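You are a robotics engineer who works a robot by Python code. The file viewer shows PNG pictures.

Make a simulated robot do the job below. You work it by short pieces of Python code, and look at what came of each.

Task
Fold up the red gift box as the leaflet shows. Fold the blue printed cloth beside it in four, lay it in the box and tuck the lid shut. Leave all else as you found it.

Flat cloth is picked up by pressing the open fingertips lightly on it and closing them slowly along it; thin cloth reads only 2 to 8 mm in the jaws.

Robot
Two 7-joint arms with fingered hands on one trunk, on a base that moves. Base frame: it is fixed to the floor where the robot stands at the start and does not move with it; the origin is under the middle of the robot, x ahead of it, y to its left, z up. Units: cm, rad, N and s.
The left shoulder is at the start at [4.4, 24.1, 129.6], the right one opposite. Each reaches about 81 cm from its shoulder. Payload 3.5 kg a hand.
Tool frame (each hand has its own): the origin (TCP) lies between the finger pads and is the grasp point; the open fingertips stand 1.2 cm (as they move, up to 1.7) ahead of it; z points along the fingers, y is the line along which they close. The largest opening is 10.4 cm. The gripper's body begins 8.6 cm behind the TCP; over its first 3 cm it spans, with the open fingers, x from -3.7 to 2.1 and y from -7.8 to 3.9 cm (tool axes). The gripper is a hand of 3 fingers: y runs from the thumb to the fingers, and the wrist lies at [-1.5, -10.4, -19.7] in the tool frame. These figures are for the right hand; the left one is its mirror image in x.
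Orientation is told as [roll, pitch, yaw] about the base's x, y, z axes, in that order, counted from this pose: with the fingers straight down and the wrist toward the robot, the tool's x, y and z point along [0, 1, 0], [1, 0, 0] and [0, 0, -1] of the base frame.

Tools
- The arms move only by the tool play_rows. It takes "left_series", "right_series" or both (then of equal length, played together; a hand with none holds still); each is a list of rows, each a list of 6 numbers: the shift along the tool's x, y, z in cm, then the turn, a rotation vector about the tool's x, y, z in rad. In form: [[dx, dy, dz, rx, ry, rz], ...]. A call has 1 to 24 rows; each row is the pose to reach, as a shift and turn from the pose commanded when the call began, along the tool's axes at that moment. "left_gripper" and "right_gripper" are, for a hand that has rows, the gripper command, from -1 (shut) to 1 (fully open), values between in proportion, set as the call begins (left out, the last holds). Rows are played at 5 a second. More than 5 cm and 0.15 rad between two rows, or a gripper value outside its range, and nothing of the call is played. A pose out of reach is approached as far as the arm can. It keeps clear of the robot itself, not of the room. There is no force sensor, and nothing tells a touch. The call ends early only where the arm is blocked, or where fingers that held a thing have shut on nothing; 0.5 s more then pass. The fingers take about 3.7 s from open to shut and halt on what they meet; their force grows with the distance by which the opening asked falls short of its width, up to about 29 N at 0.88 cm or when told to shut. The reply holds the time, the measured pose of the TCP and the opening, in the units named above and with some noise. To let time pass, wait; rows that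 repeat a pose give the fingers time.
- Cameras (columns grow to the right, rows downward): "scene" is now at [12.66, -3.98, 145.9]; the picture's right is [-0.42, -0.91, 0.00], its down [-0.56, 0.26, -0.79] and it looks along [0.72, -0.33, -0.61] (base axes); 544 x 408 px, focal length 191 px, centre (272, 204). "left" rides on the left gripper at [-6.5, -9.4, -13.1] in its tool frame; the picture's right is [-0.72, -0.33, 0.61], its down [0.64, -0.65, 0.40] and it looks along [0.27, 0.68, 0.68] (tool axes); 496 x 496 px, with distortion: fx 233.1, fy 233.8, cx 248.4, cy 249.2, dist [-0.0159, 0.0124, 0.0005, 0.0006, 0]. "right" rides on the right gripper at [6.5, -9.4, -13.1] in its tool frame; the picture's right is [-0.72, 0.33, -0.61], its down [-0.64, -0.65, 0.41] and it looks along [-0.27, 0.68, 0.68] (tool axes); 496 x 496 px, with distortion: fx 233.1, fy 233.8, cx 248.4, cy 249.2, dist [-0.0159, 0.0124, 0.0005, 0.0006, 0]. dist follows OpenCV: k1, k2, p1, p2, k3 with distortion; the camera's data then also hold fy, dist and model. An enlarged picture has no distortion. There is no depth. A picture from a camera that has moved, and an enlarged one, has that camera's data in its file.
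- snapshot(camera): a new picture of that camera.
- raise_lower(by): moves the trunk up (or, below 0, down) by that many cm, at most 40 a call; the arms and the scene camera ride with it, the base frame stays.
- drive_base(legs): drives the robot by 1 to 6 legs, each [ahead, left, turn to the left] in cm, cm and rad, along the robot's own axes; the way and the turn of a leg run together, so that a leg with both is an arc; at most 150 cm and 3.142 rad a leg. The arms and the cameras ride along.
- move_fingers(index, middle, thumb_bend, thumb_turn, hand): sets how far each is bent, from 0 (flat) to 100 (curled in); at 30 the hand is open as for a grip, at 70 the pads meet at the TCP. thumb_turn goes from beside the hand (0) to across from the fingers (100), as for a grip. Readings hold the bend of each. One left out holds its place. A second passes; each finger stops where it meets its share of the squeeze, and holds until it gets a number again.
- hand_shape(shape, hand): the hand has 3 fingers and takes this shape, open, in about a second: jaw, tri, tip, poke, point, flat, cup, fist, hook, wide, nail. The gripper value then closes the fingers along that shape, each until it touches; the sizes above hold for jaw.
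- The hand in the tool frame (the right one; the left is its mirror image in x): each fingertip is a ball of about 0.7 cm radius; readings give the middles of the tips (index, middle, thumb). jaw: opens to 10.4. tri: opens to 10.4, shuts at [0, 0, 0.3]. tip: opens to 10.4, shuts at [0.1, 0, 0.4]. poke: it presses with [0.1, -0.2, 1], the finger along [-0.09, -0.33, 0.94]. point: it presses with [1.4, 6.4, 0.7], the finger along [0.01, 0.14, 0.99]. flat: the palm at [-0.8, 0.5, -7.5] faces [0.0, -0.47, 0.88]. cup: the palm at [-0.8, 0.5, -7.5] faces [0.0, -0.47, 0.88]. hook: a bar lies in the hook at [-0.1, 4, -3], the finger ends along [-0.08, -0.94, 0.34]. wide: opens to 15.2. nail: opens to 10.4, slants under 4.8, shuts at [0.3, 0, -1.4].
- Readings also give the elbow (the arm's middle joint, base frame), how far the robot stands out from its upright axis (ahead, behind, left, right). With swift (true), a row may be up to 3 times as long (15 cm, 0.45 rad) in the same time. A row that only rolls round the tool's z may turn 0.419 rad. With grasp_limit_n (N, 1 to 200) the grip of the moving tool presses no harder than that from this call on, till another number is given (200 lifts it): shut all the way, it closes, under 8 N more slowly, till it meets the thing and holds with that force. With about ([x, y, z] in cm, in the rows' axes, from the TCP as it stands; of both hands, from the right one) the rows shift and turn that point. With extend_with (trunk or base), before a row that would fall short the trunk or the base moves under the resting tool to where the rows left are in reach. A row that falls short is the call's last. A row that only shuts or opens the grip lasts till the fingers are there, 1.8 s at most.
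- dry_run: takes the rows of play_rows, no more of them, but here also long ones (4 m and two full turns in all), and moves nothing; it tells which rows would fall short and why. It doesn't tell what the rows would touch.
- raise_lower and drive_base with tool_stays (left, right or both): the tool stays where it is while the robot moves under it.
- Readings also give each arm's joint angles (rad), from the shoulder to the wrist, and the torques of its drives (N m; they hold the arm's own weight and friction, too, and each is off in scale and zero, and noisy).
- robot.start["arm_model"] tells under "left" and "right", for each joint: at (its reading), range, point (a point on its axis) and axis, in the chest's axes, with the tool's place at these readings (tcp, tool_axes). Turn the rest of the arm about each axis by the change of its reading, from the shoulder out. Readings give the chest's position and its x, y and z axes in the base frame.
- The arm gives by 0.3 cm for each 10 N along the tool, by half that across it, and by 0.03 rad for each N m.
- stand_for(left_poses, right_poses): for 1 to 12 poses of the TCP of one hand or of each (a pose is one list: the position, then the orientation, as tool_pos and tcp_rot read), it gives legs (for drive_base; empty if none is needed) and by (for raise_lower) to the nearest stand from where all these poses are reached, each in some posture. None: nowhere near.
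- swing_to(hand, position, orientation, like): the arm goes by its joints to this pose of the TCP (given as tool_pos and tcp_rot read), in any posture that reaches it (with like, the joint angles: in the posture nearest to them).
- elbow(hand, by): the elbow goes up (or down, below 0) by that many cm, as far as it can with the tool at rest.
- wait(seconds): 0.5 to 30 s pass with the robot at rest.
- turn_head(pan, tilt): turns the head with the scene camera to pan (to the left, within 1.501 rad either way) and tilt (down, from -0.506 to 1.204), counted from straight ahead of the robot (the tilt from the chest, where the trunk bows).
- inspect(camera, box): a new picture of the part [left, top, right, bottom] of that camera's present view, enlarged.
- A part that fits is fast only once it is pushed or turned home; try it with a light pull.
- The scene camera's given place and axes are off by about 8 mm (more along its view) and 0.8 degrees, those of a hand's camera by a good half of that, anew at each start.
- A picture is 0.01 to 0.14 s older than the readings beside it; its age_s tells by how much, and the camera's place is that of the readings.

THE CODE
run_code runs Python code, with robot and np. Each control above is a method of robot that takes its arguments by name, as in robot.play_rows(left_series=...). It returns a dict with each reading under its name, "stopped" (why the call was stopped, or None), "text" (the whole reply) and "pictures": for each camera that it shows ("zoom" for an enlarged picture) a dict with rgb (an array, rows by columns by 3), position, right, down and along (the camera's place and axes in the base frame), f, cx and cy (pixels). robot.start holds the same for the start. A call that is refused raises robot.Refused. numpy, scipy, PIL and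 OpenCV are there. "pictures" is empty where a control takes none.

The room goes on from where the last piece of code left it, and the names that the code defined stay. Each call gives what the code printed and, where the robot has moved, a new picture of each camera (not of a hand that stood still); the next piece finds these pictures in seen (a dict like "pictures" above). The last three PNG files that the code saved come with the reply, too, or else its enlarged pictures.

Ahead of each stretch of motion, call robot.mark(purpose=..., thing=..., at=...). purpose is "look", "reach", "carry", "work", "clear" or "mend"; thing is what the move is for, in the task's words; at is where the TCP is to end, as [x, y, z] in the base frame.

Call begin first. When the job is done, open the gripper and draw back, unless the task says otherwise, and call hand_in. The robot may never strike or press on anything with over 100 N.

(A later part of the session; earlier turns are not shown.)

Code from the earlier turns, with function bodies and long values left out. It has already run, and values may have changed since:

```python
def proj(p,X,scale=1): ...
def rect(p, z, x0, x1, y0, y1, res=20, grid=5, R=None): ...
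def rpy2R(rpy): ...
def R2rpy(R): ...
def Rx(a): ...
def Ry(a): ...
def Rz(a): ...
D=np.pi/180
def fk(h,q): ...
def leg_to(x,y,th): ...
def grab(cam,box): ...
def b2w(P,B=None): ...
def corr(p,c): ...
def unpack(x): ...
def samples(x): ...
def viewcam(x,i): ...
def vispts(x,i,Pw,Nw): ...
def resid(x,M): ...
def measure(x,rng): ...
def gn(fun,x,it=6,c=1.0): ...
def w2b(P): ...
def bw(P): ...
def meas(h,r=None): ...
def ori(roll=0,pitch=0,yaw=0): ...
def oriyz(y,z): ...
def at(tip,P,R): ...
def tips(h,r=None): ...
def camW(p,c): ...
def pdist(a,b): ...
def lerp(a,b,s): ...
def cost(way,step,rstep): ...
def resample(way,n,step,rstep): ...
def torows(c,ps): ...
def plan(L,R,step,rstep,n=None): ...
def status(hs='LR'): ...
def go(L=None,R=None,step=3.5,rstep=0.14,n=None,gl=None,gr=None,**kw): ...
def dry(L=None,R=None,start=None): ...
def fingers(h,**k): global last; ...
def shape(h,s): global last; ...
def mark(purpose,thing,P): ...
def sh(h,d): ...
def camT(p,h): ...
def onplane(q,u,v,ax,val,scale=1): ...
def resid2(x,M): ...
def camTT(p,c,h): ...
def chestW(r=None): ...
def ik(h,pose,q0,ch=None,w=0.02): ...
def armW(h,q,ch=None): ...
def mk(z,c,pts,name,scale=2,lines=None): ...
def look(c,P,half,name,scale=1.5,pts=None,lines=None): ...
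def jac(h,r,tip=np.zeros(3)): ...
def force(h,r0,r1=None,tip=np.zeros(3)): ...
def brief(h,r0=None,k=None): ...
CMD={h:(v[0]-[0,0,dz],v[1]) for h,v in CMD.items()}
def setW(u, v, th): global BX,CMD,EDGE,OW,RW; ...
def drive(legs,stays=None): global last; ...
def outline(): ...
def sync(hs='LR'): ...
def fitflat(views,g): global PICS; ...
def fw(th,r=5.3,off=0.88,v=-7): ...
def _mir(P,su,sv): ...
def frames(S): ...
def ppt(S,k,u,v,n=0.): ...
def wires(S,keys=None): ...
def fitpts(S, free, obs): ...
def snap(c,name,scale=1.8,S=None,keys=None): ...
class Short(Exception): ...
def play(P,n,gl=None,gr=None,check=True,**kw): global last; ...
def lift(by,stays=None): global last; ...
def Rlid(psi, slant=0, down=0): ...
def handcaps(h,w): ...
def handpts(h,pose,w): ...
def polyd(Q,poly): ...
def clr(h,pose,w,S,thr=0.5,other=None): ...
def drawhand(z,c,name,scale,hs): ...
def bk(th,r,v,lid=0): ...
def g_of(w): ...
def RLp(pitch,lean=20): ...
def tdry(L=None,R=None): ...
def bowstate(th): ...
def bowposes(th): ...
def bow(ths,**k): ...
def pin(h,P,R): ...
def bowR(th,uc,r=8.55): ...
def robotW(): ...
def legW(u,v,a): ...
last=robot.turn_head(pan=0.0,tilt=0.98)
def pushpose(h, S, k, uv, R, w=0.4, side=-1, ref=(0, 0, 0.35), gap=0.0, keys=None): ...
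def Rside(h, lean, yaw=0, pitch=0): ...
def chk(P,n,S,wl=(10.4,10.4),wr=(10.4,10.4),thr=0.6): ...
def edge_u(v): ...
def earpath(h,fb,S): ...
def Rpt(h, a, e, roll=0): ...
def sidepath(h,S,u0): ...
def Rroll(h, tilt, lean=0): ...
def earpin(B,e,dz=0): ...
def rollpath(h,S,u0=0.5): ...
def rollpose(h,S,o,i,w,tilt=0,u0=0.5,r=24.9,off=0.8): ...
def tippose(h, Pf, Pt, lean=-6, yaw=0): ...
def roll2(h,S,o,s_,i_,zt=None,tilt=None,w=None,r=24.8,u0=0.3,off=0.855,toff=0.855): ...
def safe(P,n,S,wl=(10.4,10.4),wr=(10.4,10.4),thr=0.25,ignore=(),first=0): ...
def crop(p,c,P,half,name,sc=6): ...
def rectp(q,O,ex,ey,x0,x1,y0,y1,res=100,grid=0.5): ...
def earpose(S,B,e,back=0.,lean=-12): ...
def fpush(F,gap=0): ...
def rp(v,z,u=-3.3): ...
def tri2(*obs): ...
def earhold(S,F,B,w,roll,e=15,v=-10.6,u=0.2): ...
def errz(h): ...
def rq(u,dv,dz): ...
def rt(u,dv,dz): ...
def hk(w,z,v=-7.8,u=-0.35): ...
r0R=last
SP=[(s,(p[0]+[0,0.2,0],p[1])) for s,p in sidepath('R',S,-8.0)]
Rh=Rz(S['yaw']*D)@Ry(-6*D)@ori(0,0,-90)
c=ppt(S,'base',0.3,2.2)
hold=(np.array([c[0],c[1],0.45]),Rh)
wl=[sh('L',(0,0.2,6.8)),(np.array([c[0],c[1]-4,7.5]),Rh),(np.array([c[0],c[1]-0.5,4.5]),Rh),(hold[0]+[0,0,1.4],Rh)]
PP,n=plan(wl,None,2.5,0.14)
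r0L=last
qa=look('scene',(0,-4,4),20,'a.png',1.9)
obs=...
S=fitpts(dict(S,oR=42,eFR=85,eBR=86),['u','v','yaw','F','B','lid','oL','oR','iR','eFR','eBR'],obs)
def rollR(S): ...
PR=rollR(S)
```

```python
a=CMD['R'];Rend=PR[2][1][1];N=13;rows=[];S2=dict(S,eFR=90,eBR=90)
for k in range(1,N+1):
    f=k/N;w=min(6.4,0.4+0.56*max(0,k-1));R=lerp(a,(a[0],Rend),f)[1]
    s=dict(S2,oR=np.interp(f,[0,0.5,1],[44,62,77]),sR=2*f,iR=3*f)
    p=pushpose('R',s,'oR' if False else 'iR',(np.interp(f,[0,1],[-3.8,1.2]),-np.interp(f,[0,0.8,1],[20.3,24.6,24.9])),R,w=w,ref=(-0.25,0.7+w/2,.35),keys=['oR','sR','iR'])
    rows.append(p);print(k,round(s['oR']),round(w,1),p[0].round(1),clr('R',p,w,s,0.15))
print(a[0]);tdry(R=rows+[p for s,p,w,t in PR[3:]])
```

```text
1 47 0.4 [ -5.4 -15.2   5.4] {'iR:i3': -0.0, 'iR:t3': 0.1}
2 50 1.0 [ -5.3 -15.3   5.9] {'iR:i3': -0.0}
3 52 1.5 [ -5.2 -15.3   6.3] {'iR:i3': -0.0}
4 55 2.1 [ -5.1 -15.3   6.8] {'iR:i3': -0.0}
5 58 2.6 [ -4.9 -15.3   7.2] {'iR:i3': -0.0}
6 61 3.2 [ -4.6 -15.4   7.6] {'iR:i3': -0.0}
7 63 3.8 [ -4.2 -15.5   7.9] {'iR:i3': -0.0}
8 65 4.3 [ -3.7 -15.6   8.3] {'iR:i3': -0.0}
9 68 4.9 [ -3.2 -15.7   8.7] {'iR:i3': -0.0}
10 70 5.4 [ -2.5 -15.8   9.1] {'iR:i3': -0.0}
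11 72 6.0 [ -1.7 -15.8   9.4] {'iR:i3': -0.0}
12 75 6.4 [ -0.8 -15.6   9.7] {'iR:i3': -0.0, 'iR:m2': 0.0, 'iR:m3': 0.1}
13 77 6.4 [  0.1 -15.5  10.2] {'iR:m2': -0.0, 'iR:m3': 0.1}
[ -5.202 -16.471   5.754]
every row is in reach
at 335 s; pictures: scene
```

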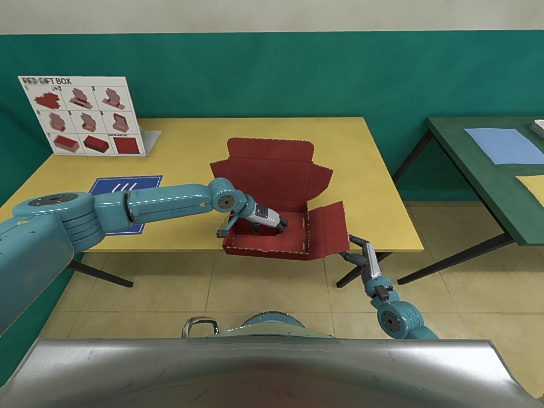

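```python
mark('work','right side wall of the gift box',PR[4][1][0])
PP,n=plan(None,rows,2,0.148);print(n)
play(PP,n,gr=g_of(6.4),grasp_limit_n=18);r0R=last;brief('R')
go(R=[p for s,p,w,t in PR[3:5]],step=1.3,rstep=0.1);brief('R',r0R,0);brief('L',r0L)
qa=look('scene',(0,-2,5),18,'a.png',1.9,lines=wires(PR[4][0]))
qc=look('left',(0,-8,6),12,'c.png',1.4)
```

```text
14
R err [-0.04 -0.   -0.16] [ 0.3  0.4 -0. ] tips [[-0.46, -12.15, 12.03], [1.1, -12.2, 12.21], [0.09, -18.54, 7.35]] [45.0, 45.0, 45.0, 99.0] 
R err [ 0.02 -0.06 -0.13] [ 0.4  0.3 -0. ] tips [[-0.15, -6.81, 12.05], [1.52, -6.62, 12.31], [0.46, -13.27, 7.9]] [48.0, 45.0, 46.0, 99.0] F [-0.7 -4.7  1.3]
L err [ 0.02 -0.08  1.01] [-0.6  0.1  0.1] tips [[-0.39, 0.11, 1.05], [1.29, 0.21, 1.15], [0.38, 7.05, 1.15]] [48.0, 49.0, 49.0, 100.0] F [-2.7  3.9 23.7]
at 341 s; pictures: scene, right, a.png, c.png
```

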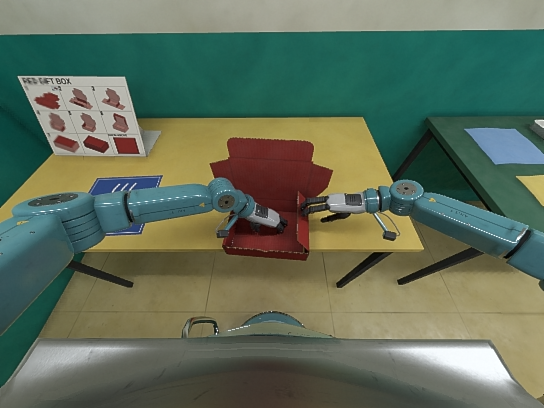

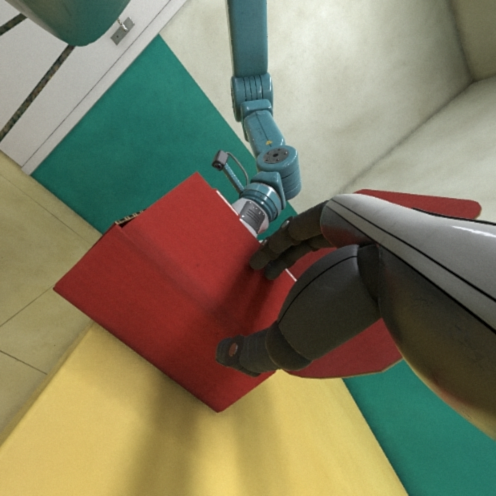

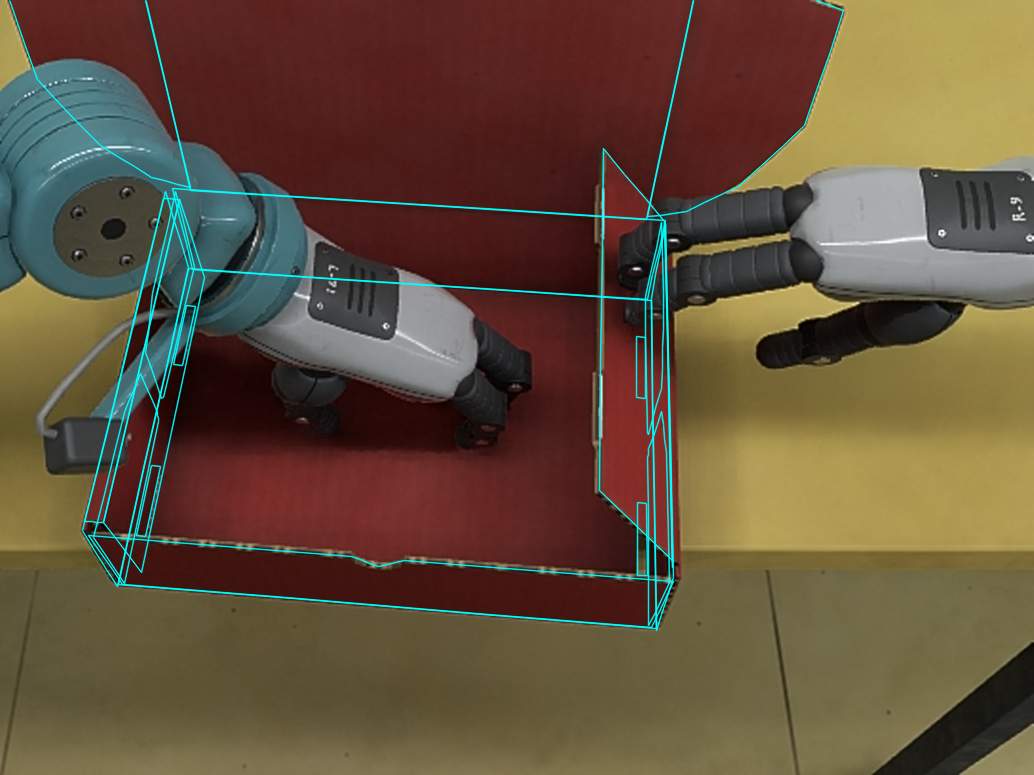

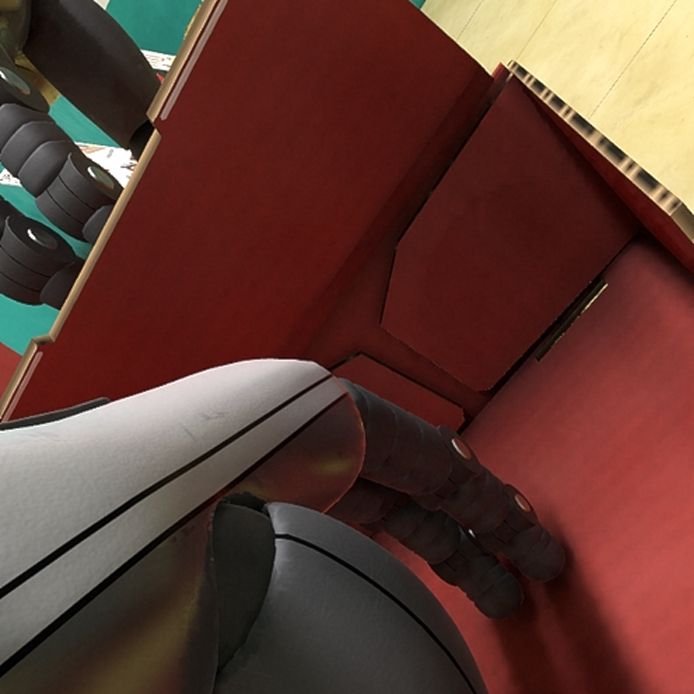

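```python
mark('work','right inner wall of the gift box',PR[-1][1][0])
go(R=[PR[5][1],PR[6][1]],step=1.1,rstep=0.1,gr=g_of(6.0));brief('R',r0R,0)
go(R=[PR[7][1]],n=2,gr=g_of(5.5));brief('R',r0R,0);brief('L',r0L);print(last['right_gripper_width'])
qa=look('scene',(0,-2,5),18,'a.png',1.9,lines=wires(PR[7][0]))
qc=look('left',(0,-5,6),11,'c.png',1.4)
```

```text
R err [-0.04  0.03 -0.02] [ 0.5  0.4 -0. ] tips [[0.02, -3.79, 9.35], [1.75, -3.98, 9.48], [0.75, -9.81, 4.66]] [46.0, 47.0, 47.0, 100.0] F [ 0.1 -4.5  2.9]
R err [-0.   -0.06  0.27] [ 0.6  0.2 -0.1] tips [[0.01, -3.51, 7.76], [1.78, -3.6, 7.94], [0.72, -9.63, 4.71]] [49.0, 49.0, 49.0, 100.0] F [-2.2 -7.9  9.9]
L err [-0.01  0.02  1.  ] [-0.4  0.2  0.2] tips [[-0.54, 0.09, 1.02], [1.16, 0.51, 1.17], [0.27, 7.26, 1.14]] [48.0, 51.0, 49.0, 100.0] F [-3.   5.6 24.3]
5.48
at 343 s; pictures: scene, right, a.png, c.png
```

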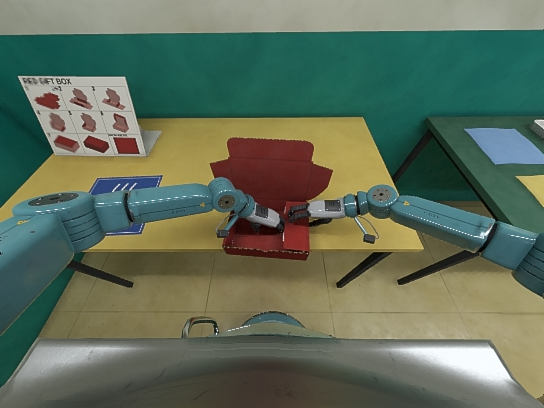

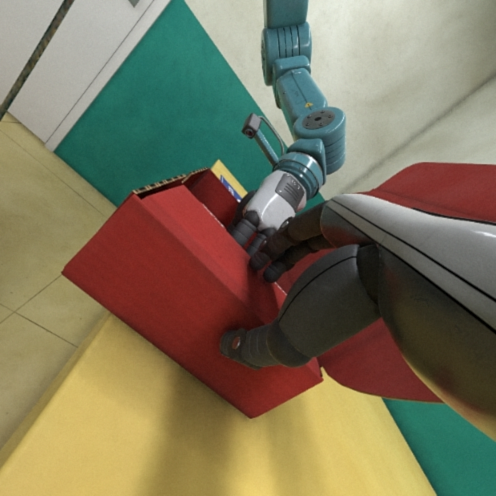

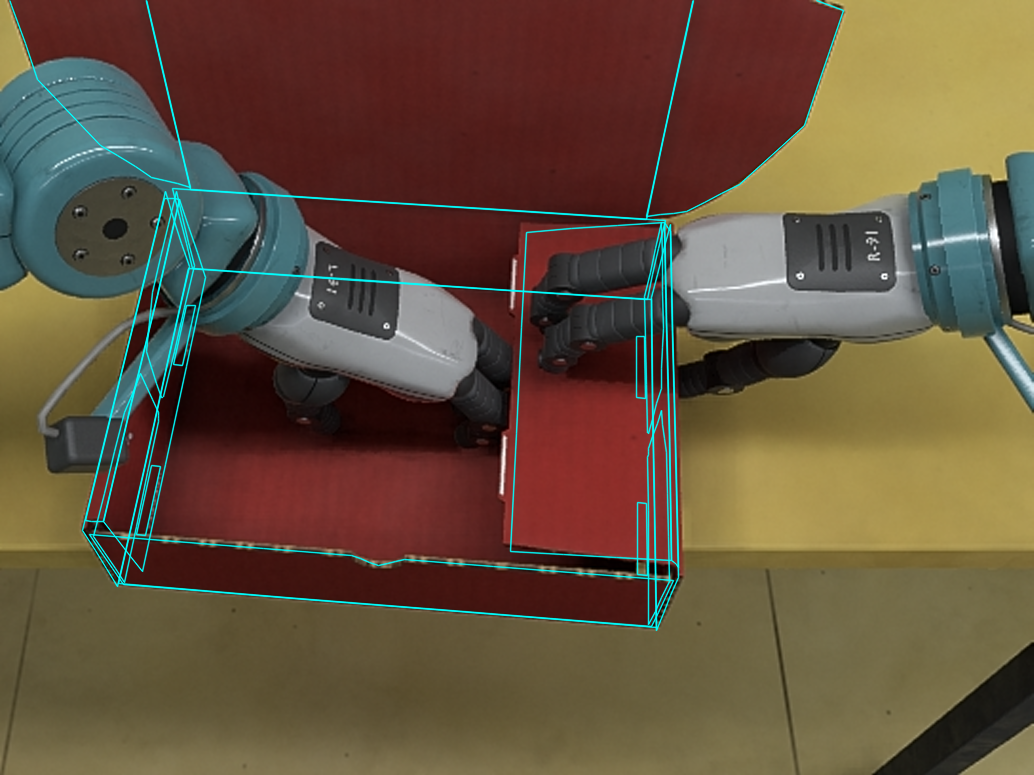

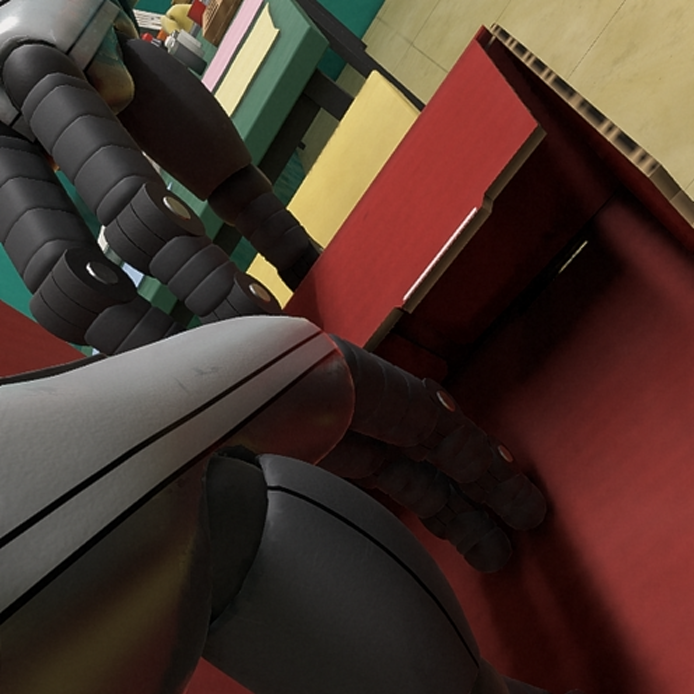

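```python
mark('clear','floor of the gift box',(-3,4,12))
go(L=[sh('L',(0,0.1,1.3)),sh('L',(0,2.0,2.2))],n=3);brief('R',r0R,0)
Lw=(np.array([-4.5,3.5,12.]),Rroll('L',0,-8))
PPL,_=plan([sh('L',(0,0.3,6.5)),Lw],None,3,0.14,n=8)
mark('work','right inner wall of the gift box',PR[-1][1][0])
for k,(s,p,w,t) in enumerate(PR[8:]):
    PP,_=plan(None,[p],2,0.12,n=2);PP['L']=PPL['L'][2*k:2*k+2]
    play(PP,2,gr=g_of(w-0.1),gl=g_of(0.4) if k==0 else None);print(s['sR']+s['iR'],round(w,1),last['right_gripper_width']);brief('R',r0R,0)
    if errz('R')>0.5: print('resists');break
qa=look('scene',(0,-2,5),18,'a.png',1.9,lines=wires(s))
qc=look('left',(0,-7,3),11,'c.png',1.4)
```

```text
R err [ 0.11  0.04 -0.02] [ 0.2  0.3 -0.2] tips [[0.13, -3.41, 7.44], [1.9, -3.5, 7.62], [0.68, -9.68, 4.45]] [49.0, 48.0, 49.0, 100.0] F [-1.7 -4.9  5. ]
120 4.9 4.74
R err [ 0.09  0.04 -0.01] [ 0.4  0.2 -0.2] tips [[0.19, -3.71, 5.77], [1.85, -3.84, 5.98], [0.59, -9.48, 4.0]] [52.0, 52.0, 52.0, 100.0] F [-1.9 -5.9  6.3]
136 4.1 4.18
R err [0.12 0.09 0.02] [ 0.6  0.2 -0.2] tips [[0.16, -4.04, 4.33], [1.87, -4.28, 4.56], [0.4, -9.55, 3.57]] [54.0, 54.0, 55.0, 100.0] F [-3.6 -6.5  9.9]
150 3.3 3.6
R err [ 0.1   0.1  -0.05] [0.5 0.1 0.1] tips [[0.04, -4.82, 3.38], [1.79, -4.84, 3.54], [0.41, -9.5, 3.23]] [57.0, 57.0, 57.0, 100.0] F [-4.4 -5.   9.1]
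163 2.4 2.56
R err [0.1  0.17 0.03] [ 0.6  0.1 -0. ] tips [[0.12, -5.8, 2.78], [1.71, -5.87, 3.05], [0.45, -9.25, 2.89]] [62.0, 62.0, 61.0, 100.0] F [-4.4 -3.6  8.8]
at 348 s; pictures: scene, right, left, a.png, c.png
```

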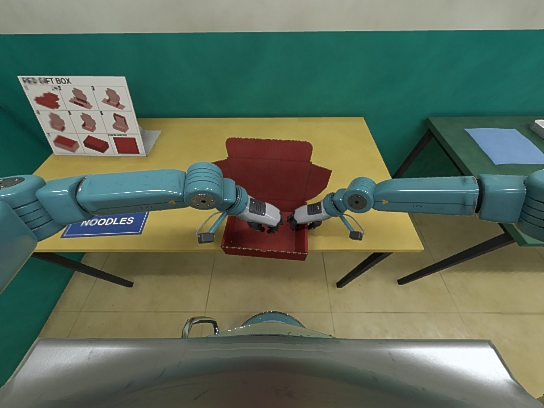

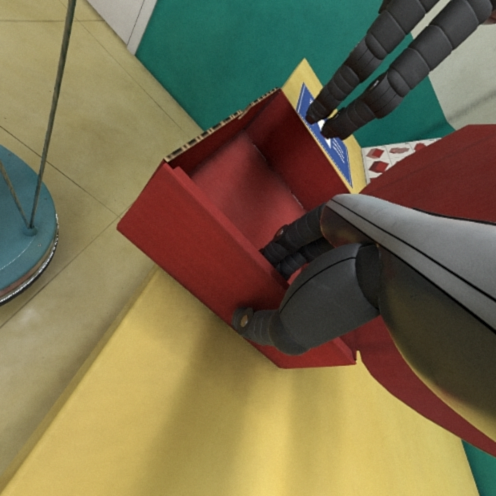

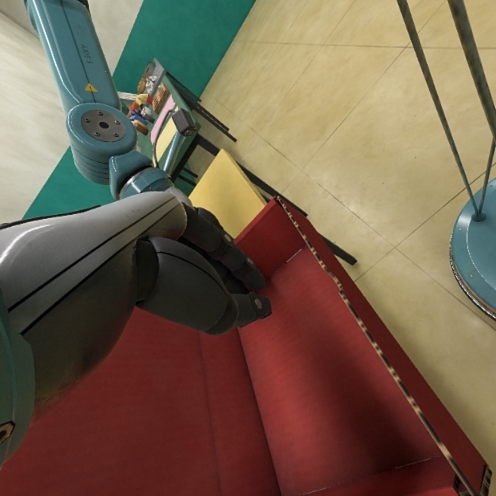

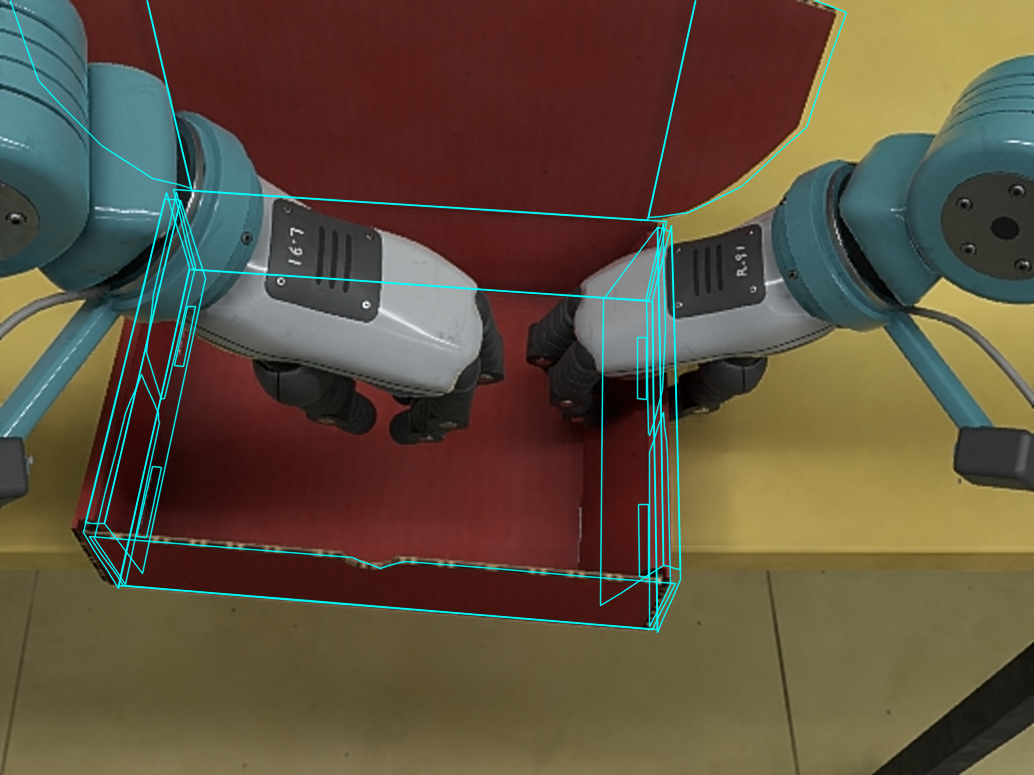

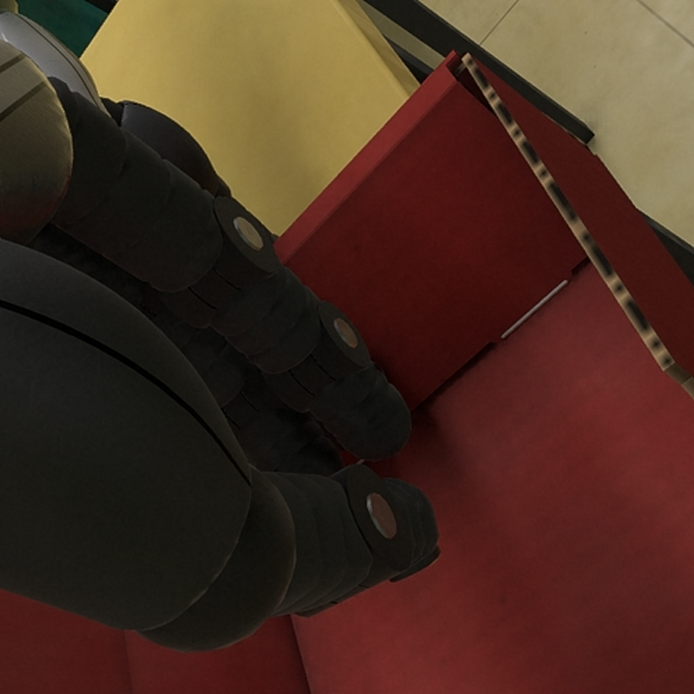

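```python
S.update(v=3.8,oR=90,sR=65,iR=113,eFR=90,eBR=90)
c=ppt(S,'base',2.0,-11.95)
pf=(np.array([c[0],c[1],2.45]),Rz(S['yaw']*D)@Rroll('R',-1,-4));print(pf[0])
go(R=[pf],n=8,gr=g_of(0.2),grasp_limit_n=18);brief('R',r0R,0);print(last['right_gripper_width'])
qc=look('left',ppt(S,'base',-4.6,-11.7),3.5,'c.png',1.4)
qa=look('scene',(0,0,5),18,'a.png',1.6,lines=wires(S))
```

```text
[ 1.382 -8.255  2.45 ]
R err [-0.07  0.45  0.64] [0.7 0.2 0.3] tips [[0.72, -6.22, 2.71], [2.44, -6.18, 2.86], [1.28, -9.38, 2.88]] [64.0, 63.0, 61.0, 100.0] F [-7.6 -1.7 18.9]
2.32
at 350 s; pictures: scene, right, c.png, a.png
```

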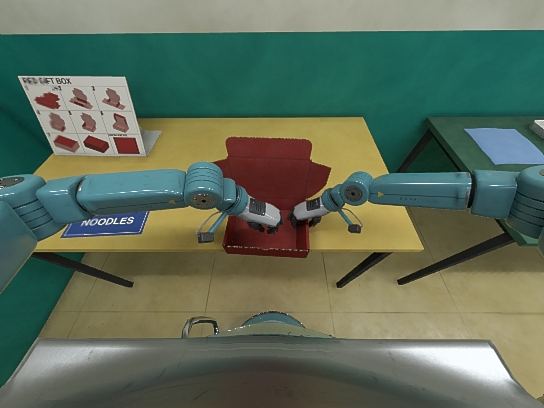

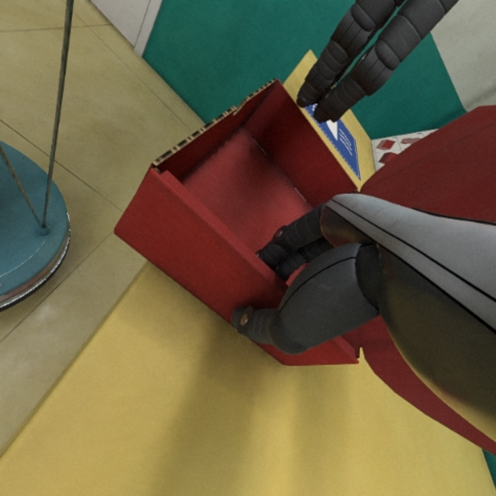

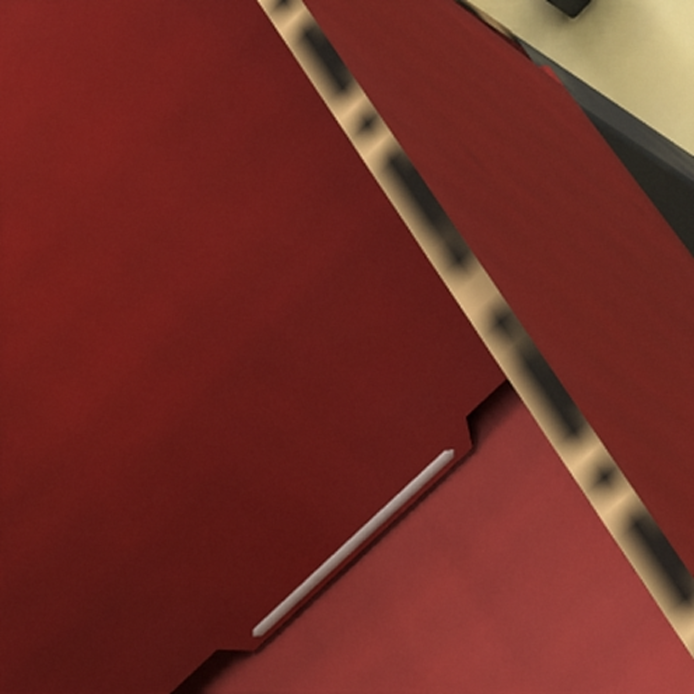

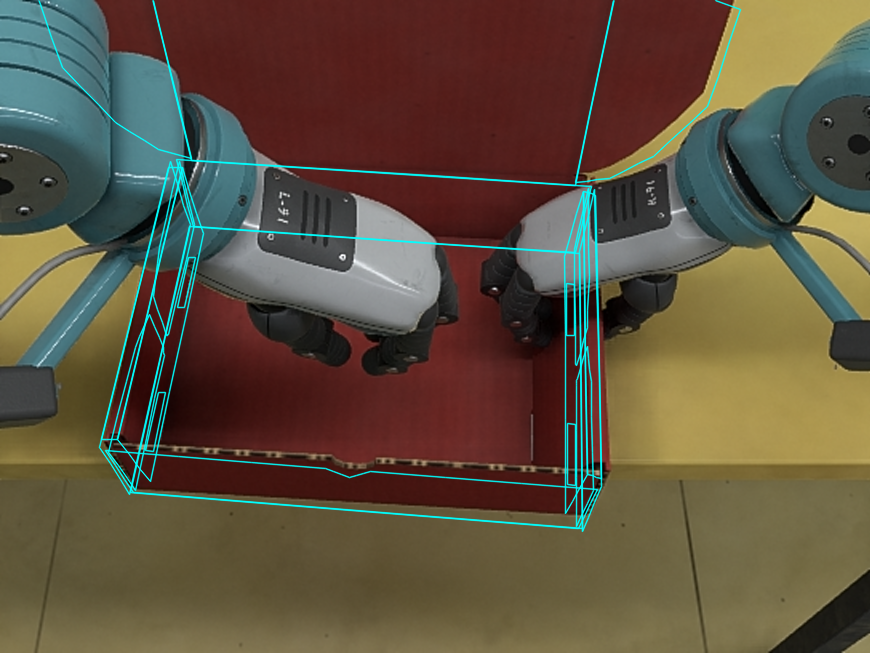

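```python
go(R=[sh('R',(-0.1,0.1,0.85))],n=6,gr=g_of(0.2),grasp_limit_n=25);brief('R',r0R,0);print(last['right_gripper_width'])
qc=look('left',ppt(S,'base',-4.0,-11.7),3.5,'c.png',1.4)
qa=look('scene',(0,0,5),18,'a.png',1.6,lines=wires(S))
```

```text
R err [ 0.05  0.14 -0.13] [ 0.5  0.2 -0.1] tips [[0.75, -6.43, 2.78], [2.47, -6.4, 2.93], [1.24, -9.5, 2.96]] [64.0, 63.0, 62.0, 100.0] F [-3.6 -1.7  5.4]
2.2
at 351 s; pictures: scene, c.png, a.png
```

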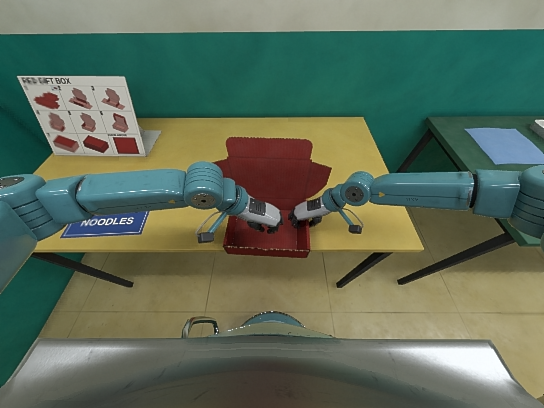

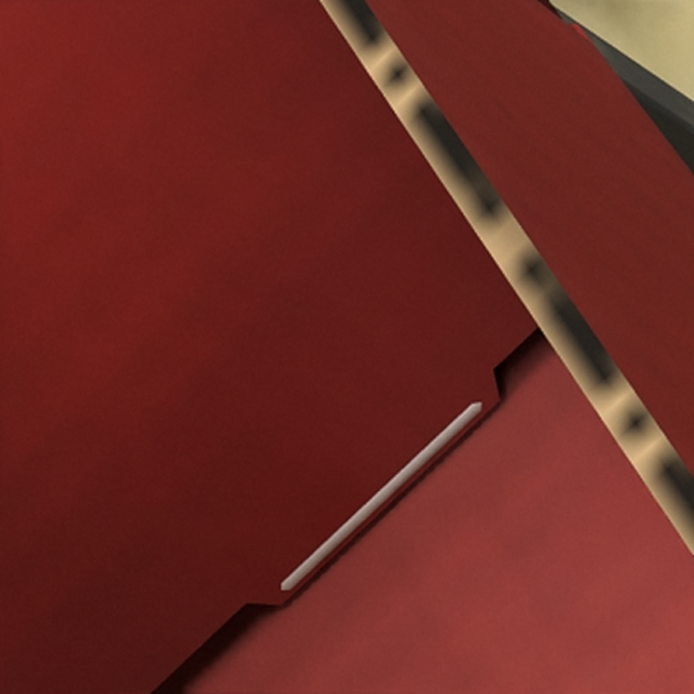

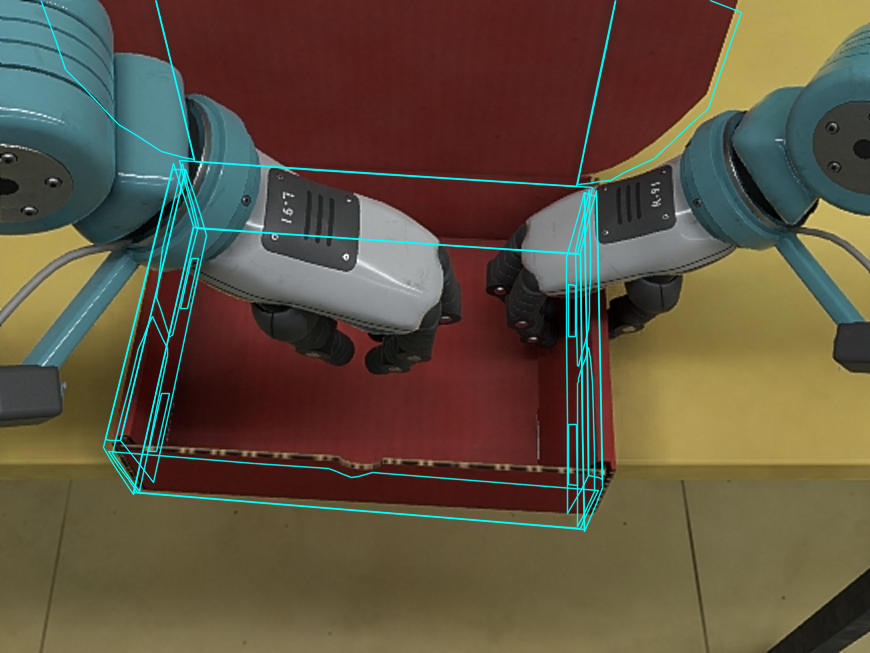

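```python
qc=look('left',(-8.3,-7.8,6),3.5,'c.png',1.6)
qa=look('scene',(-7.5,-7.5,5),5,'a.png',1.5)
qb=look('right',(-7.5,-8,6.5),4,'b.png',1.4)
```

```text
at 351 s; pictures: c.png, a.png, b.png
```

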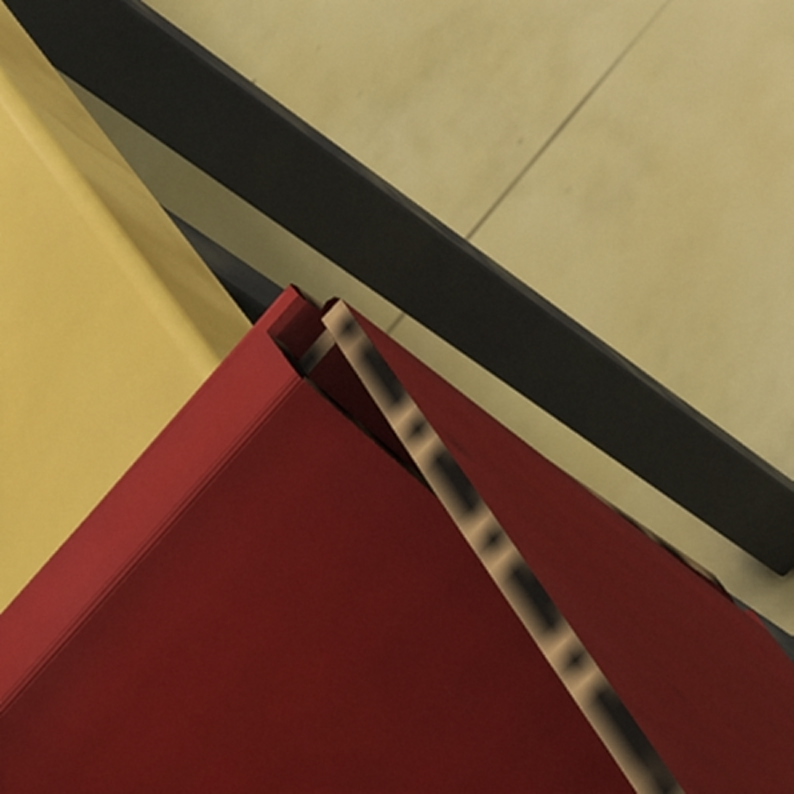

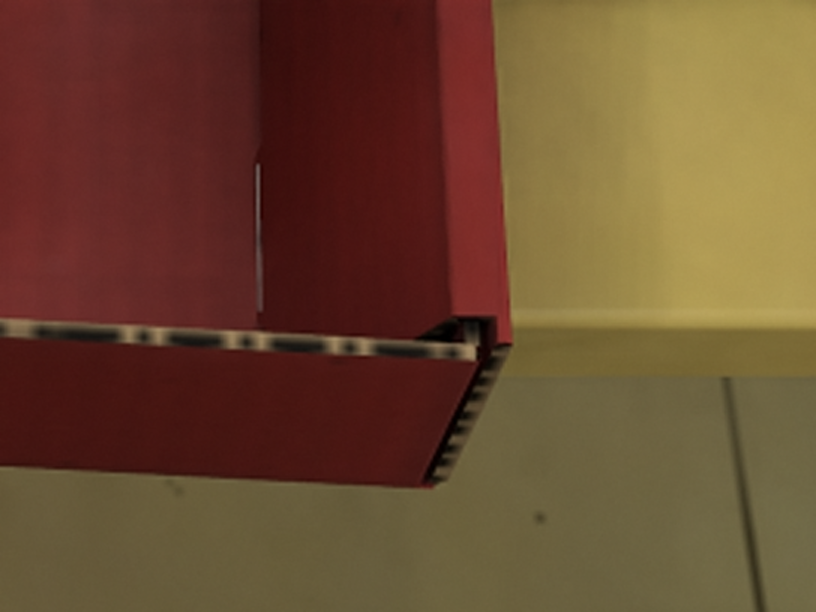

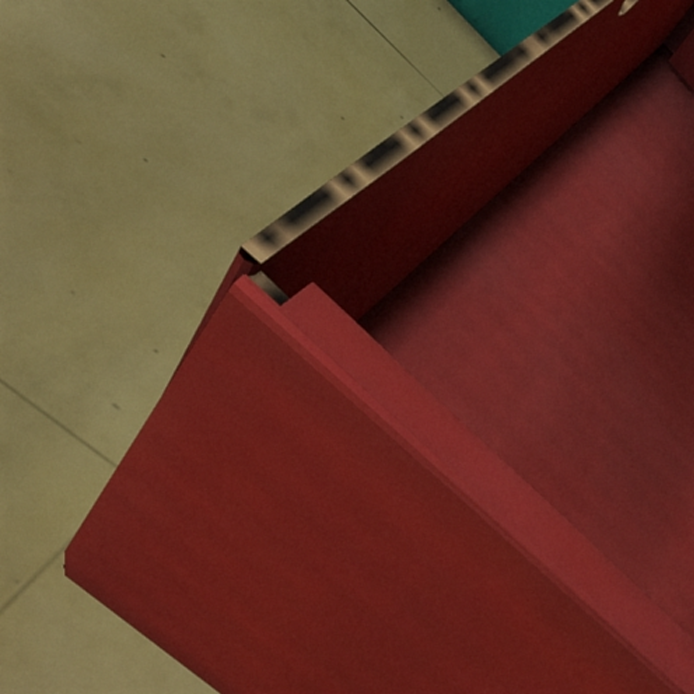

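```python
obs=[(qa,1.5,(436,486),'oR',-8.82,-12.32),(qa,1.5,(506,346),'oR',-8.82,-19.08),(qa,1.5,(475,352),'F',-15.5,-12.1),(qa,1.5,(453,319),'iR',-8.4,-19.88),(qb,1.4,(66,566),'oR',-8.82,-12.32),(qb,1.4,(242,278),'oR',-8.82,-19.08),(qb,1.4,(313,285),'iR',-8.4,-19.88),(qc,1.6,(295,288),'oR',-8.82,-19.08),(qc,1.6,(305,377),'iR',-8.4,-19.88),(qa,1.5,(0,327),'F',-15.5,-4.9)]
S=fitpts(dict(S,yaw=-2,sR=90,iR=75),['u','v','F','oR','sR'],obs[:-1])
Rb=Rz(-2.5*D)@Rroll('R',0,-4);p0=meas('R')[0];print(p0)
pl=(np.array([p0[0]+0.1,p0[1]-0.15,1.75]),Rb);print(clr('R',pl,2.4,S,0.3))
go(R=[sh('R',(0,0,-0.1))],n=2,gr=g_of(2.4))
go(R=[pl],n=3);brief('R',r0R,0);print(last['right_gripper_width'])
go(R=[(pl[0]+[0,-0.1,0.05],Rb)],n=2,gr=-1,grasp_limit_n=28)
go(R=[(pl[0]+[0,-0.35,0.1],Rz(-2.5*D)@Rroll('R',9,-4))],n=6);brief('R',r0R,0);print(last['right_gripper_width'])
qc=look('left',ppt(S,'base',-4.6,-11.7),3.5,'c.png',1.4)
qa=look('scene',(0,0,5),18,'a.png',1.6,lines=wires(S))
```

```text
{'u': 0.7, 'v': 3.5, 'F': 87.6, 'oR': 88.5, 'sR': 97.7} res [-0.01  0.05  0.06 -0.04  0.15 -0.01  0.03 -0.04  0.09 -0.09  0.06  0.09
  0.11  0.02  0.15 -0.07  0.13 -0.05]
[ 1.335 -8.018  3.171]
{'iR:i3': 0.2, 'iR:m3': 0.2}
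R err [0.13 0.25 0.13] [ 0.4 -0.  -0.2] tips [[1.04, -5.89, 1.46], [2.76, -5.95, 1.52], [1.6, -9.83, 1.59]] [60.0, 60.0, 61.0, 100.0] F [-4.  -1.9  9.7]
2.46
R err [ 0.01  0.02 -0.15] [-0.1  0.2 -0.3] tips [[0.72, -7.44, 1.47], [2.66, -7.26, 1.68], [1.39, -9.2, 1.49]] [69.0, 67.0, 67.0, 100.0] F [-2.9 -3.6  2.8]
1.06
at 357 s; pictures: scene, right, c.png, a.png
```

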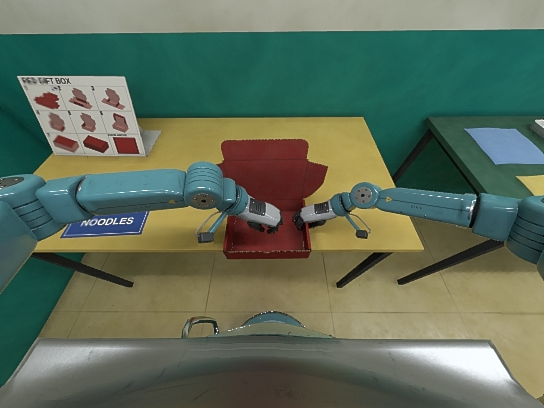

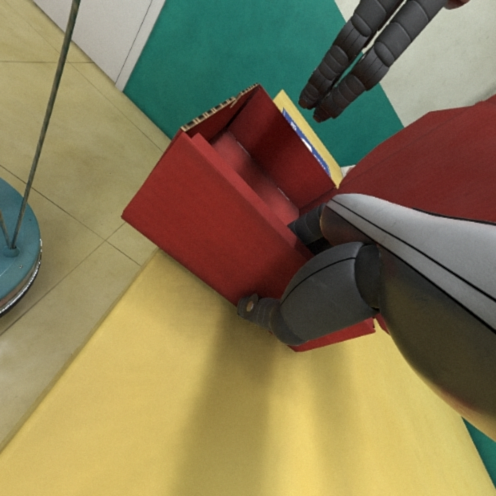

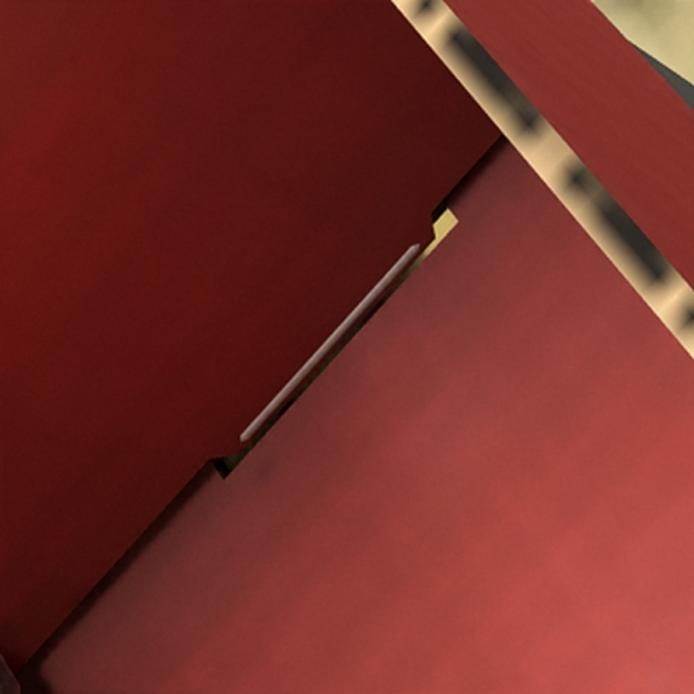

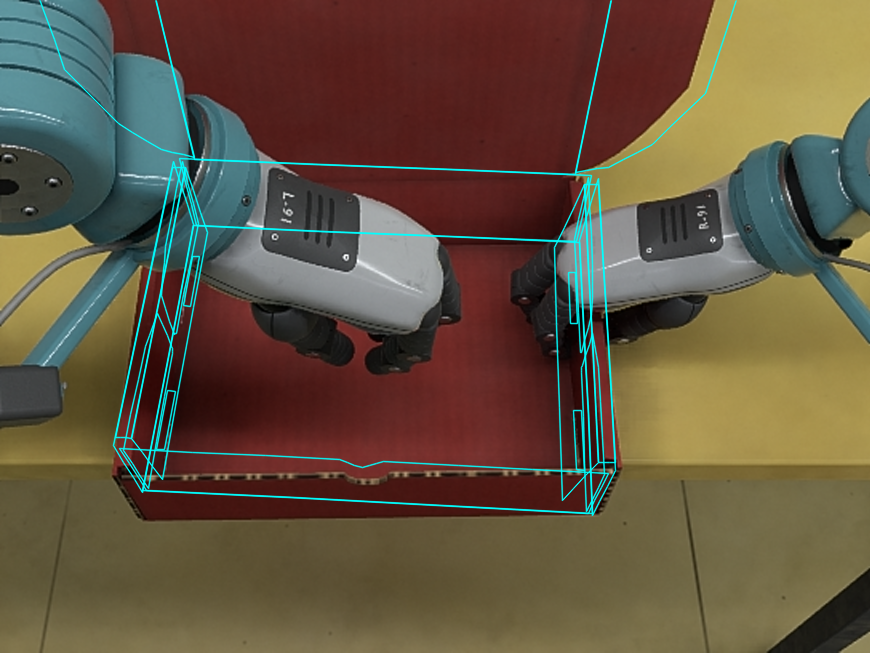

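```python
p0=CMD['R'][0]
mark('carry','gift box, fully onto the table',p0+[5.3,0,0])
go(R=[(p0+[5.3,0,0.05],Rz(-3.5*D)@Rroll('R',0,-4))],n=8);brief('R',r0R,0);print(last['right_gripper_width'])
S.update(u=5.3,yaw=0.5,v=3.5)
qc=look('left',ppt(S,'base',-4.6,-11.7),4,'c.png',1.4)
qa=look('scene',(5,3,5),18,'a.png',1.9)
qb=look('right',ppt(S,'oR',-8.4,-19),4,'b.png',1.4)
```

```text
R err [ 0.02  0.04 -0.14] [0.5 0.2 0.2] tips [[6.47, -7.44, 1.42], [7.84, -7.39, 1.64], [6.89, -9.27, 1.65]] [70.0, 69.0, 67.0, 100.0] F [-3.6 -2.   1.1]
1.1
at 359 s; pictures: scene, right, c.png, a.png, b.png
```

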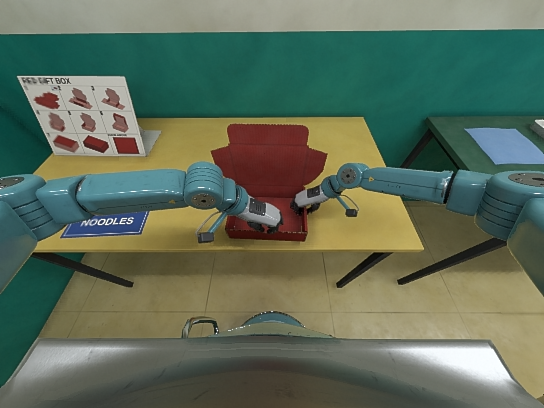

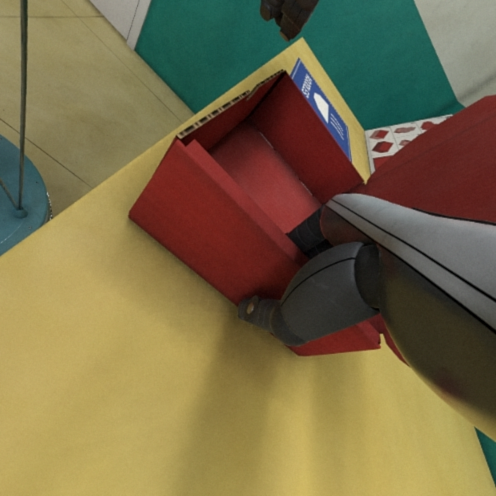

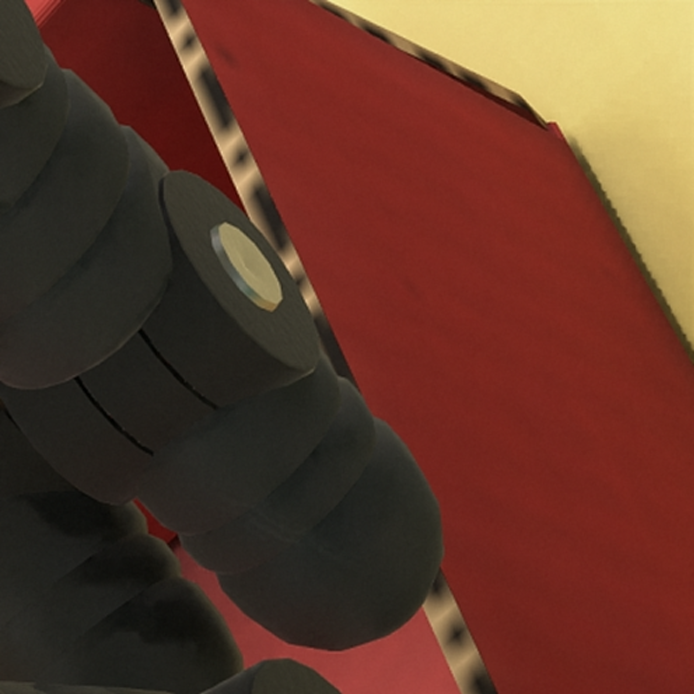

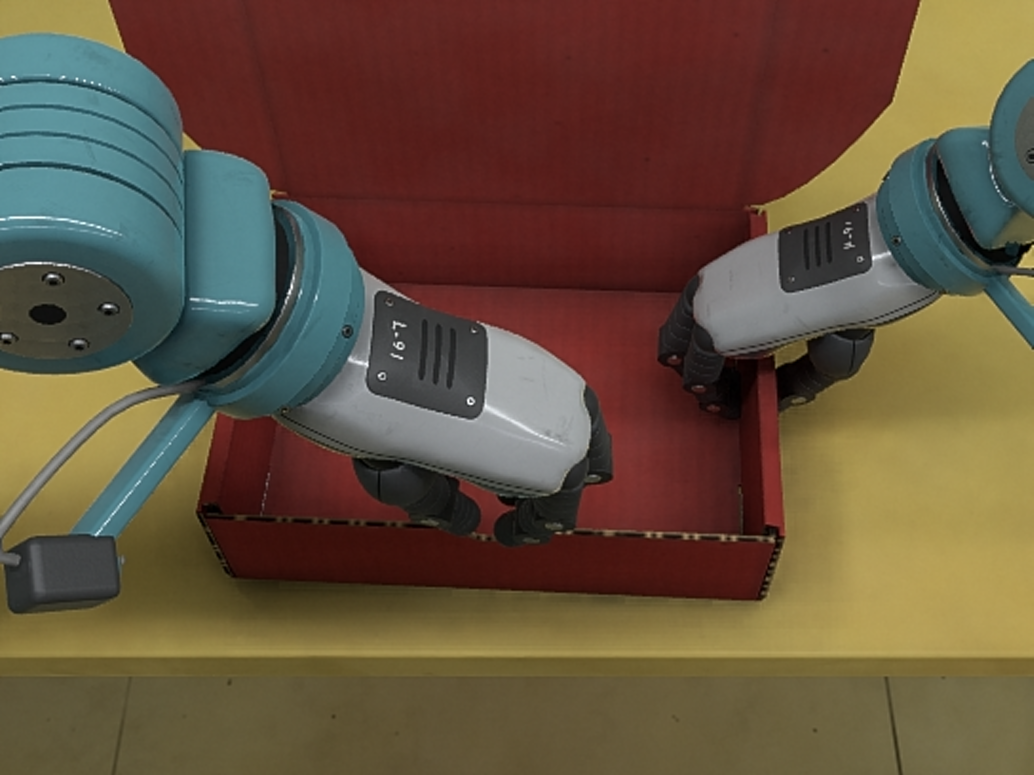

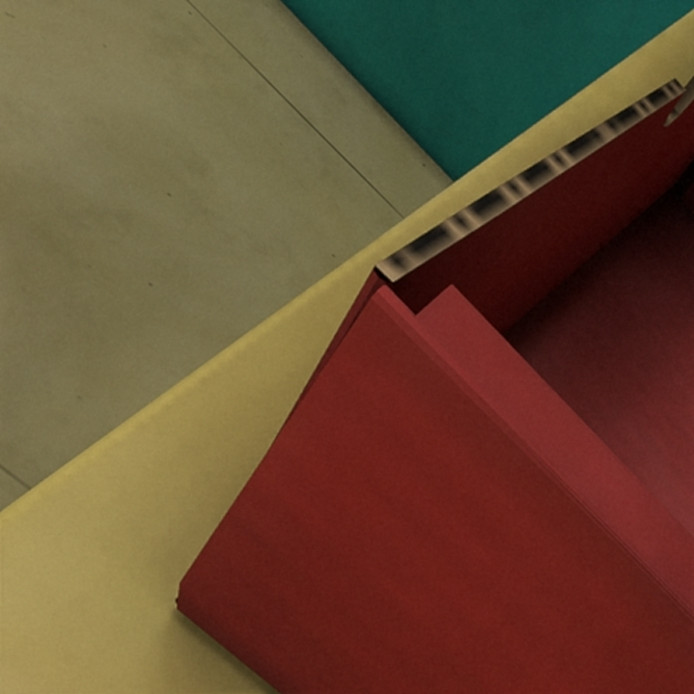

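```python
obs=[(qa,1.9,(762,600),'oR',-8.82,-12.32),(qa,1.9,(231,577),'oL',-8.82,12.32),(qa,1.9,(783,535),'oR',-8.82,-19.08),(qa,1.9,(198,512),'oL',-8.82,19.08),(qa,1.9,(776,541),'F',-15.5,-12.1),(qa,1.9,(207,519),'F',-15.5,12.1),(qa,1.9,(763,212),'oR',8.82,-19.08),(qa,1.9,(765,526),'iR',-8.4,-19.88),
(qb,1.4,(178,600),'oR',-8.82,-12.32),(qb,1.4,(383,288),'oR',-8.82,-19.08),(qb,1.4,(451,287),'iR',-8.4,-19.88),(qb,1.4,(380,270),'F',-15.5,-12.1),(qc,1.4,(556,126),'oR',-8.82,-12.32)]
S=fitpts(dict(S,sR=70,iR=108,oR=90),['u','v','z','roll','yaw','F','oR','sR'],obs)
print(ppt(S,'iR',-4,-19.88),ppt(S,'oR',-4,-19.08))
```

```text
{'u': 6.1, 'v': 3.7, 'z': 0.1, 'roll': -0.2, 'yaw': -1.8, 'F': 86.9, 'oR': 90.0, 'sR': 79.2} res [ 0.01  0.07  0.03  0.06  0.01  0.09  0.03  0.02  0.1   0.04 -0.11 -0.05
  0.05 -0.07 -0.03 -0.02  0.06 -0.06  0.07  0.1   0.11  0.07  0.02 -0.02
  0.12 -0.13]
[ 1.74  -7.638  7.206] [ 1.715 -8.424  7.059]
at 359 s; pictures: none, as the robot has not moved
```

```python
S.update(z=0,roll=0)
RpL=Rz(S['yaw']*D)@Rroll('L',-14,-9);THL=np.array([-0.03,-1.03,0.3])
def lt(u,dv,dz): return at(THL,ppt(S,'iR',u,-19.88)+[0,dv,0.855+dz],RpL)
print(clr('L',lt(-4.3,-0.08,0),0.4,S,0.8,('R',meas('R'),1.0)))
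wl=[lt(-4.8,3,2.2),lt(-4.3,-0.08,0.5)]
PP,n=plan(wl,[sh('R',(0,0,-0.45))],3,0.14);safe({'L':PP['L']},n,S,(0.4,0.4),(1,1),0.2)
mark('work','right inner wall of the gift box, till its tabs click',lt(-4.3,0,-1.3)[0])
play(PP,n,gr=-1,gl=g_of(0.4),grasp_limit_n=18);r0L=last;brief('L');brief('R',r0R,0)
qd=look('left',ppt(S,'iR',-7,-19.88),3.2,'a.png',1.3)
qc=look('left',ppt(S,'base',-4.6,-11.7),3.2,'c.png',1.4)
qb=look('right',ppt(S,'iR',-7,-19.88),3.5,'b.png',1.3)
```

```text
{'eFR:i3': 0.8, 'eFR:t3': 0.4, 'oR:i3': 0.3, 'oR:m3': 0.4, 'oR:t3': 0.4, 'sR:i3': 0.3, 'sR:m3': 0.4, 'sR:t3': 0.0, 'iR:t3': 0.0}
L err [-0.05  0.22 -0.1 ] [-0.2  0.3  0.1] tips [[0.86, -9.33, 7.59], [2.52, -9.45, 7.99], [1.27, -7.45, 8.36]] [69.0, 69.0, 68.0, 100.0] 
R err [-0.02  0.12  0.11] [0.5 0.2 0.1] tips [[6.25, -7.34, 1.2], [7.92, -7.48, 1.49], [6.79, -9.28, 1.42]] [70.0, 70.0, 67.0, 100.0] F [-4.  -2.4  6.5]
at 360 s; pictures: scene, left, a.png, c.png, b.png
```

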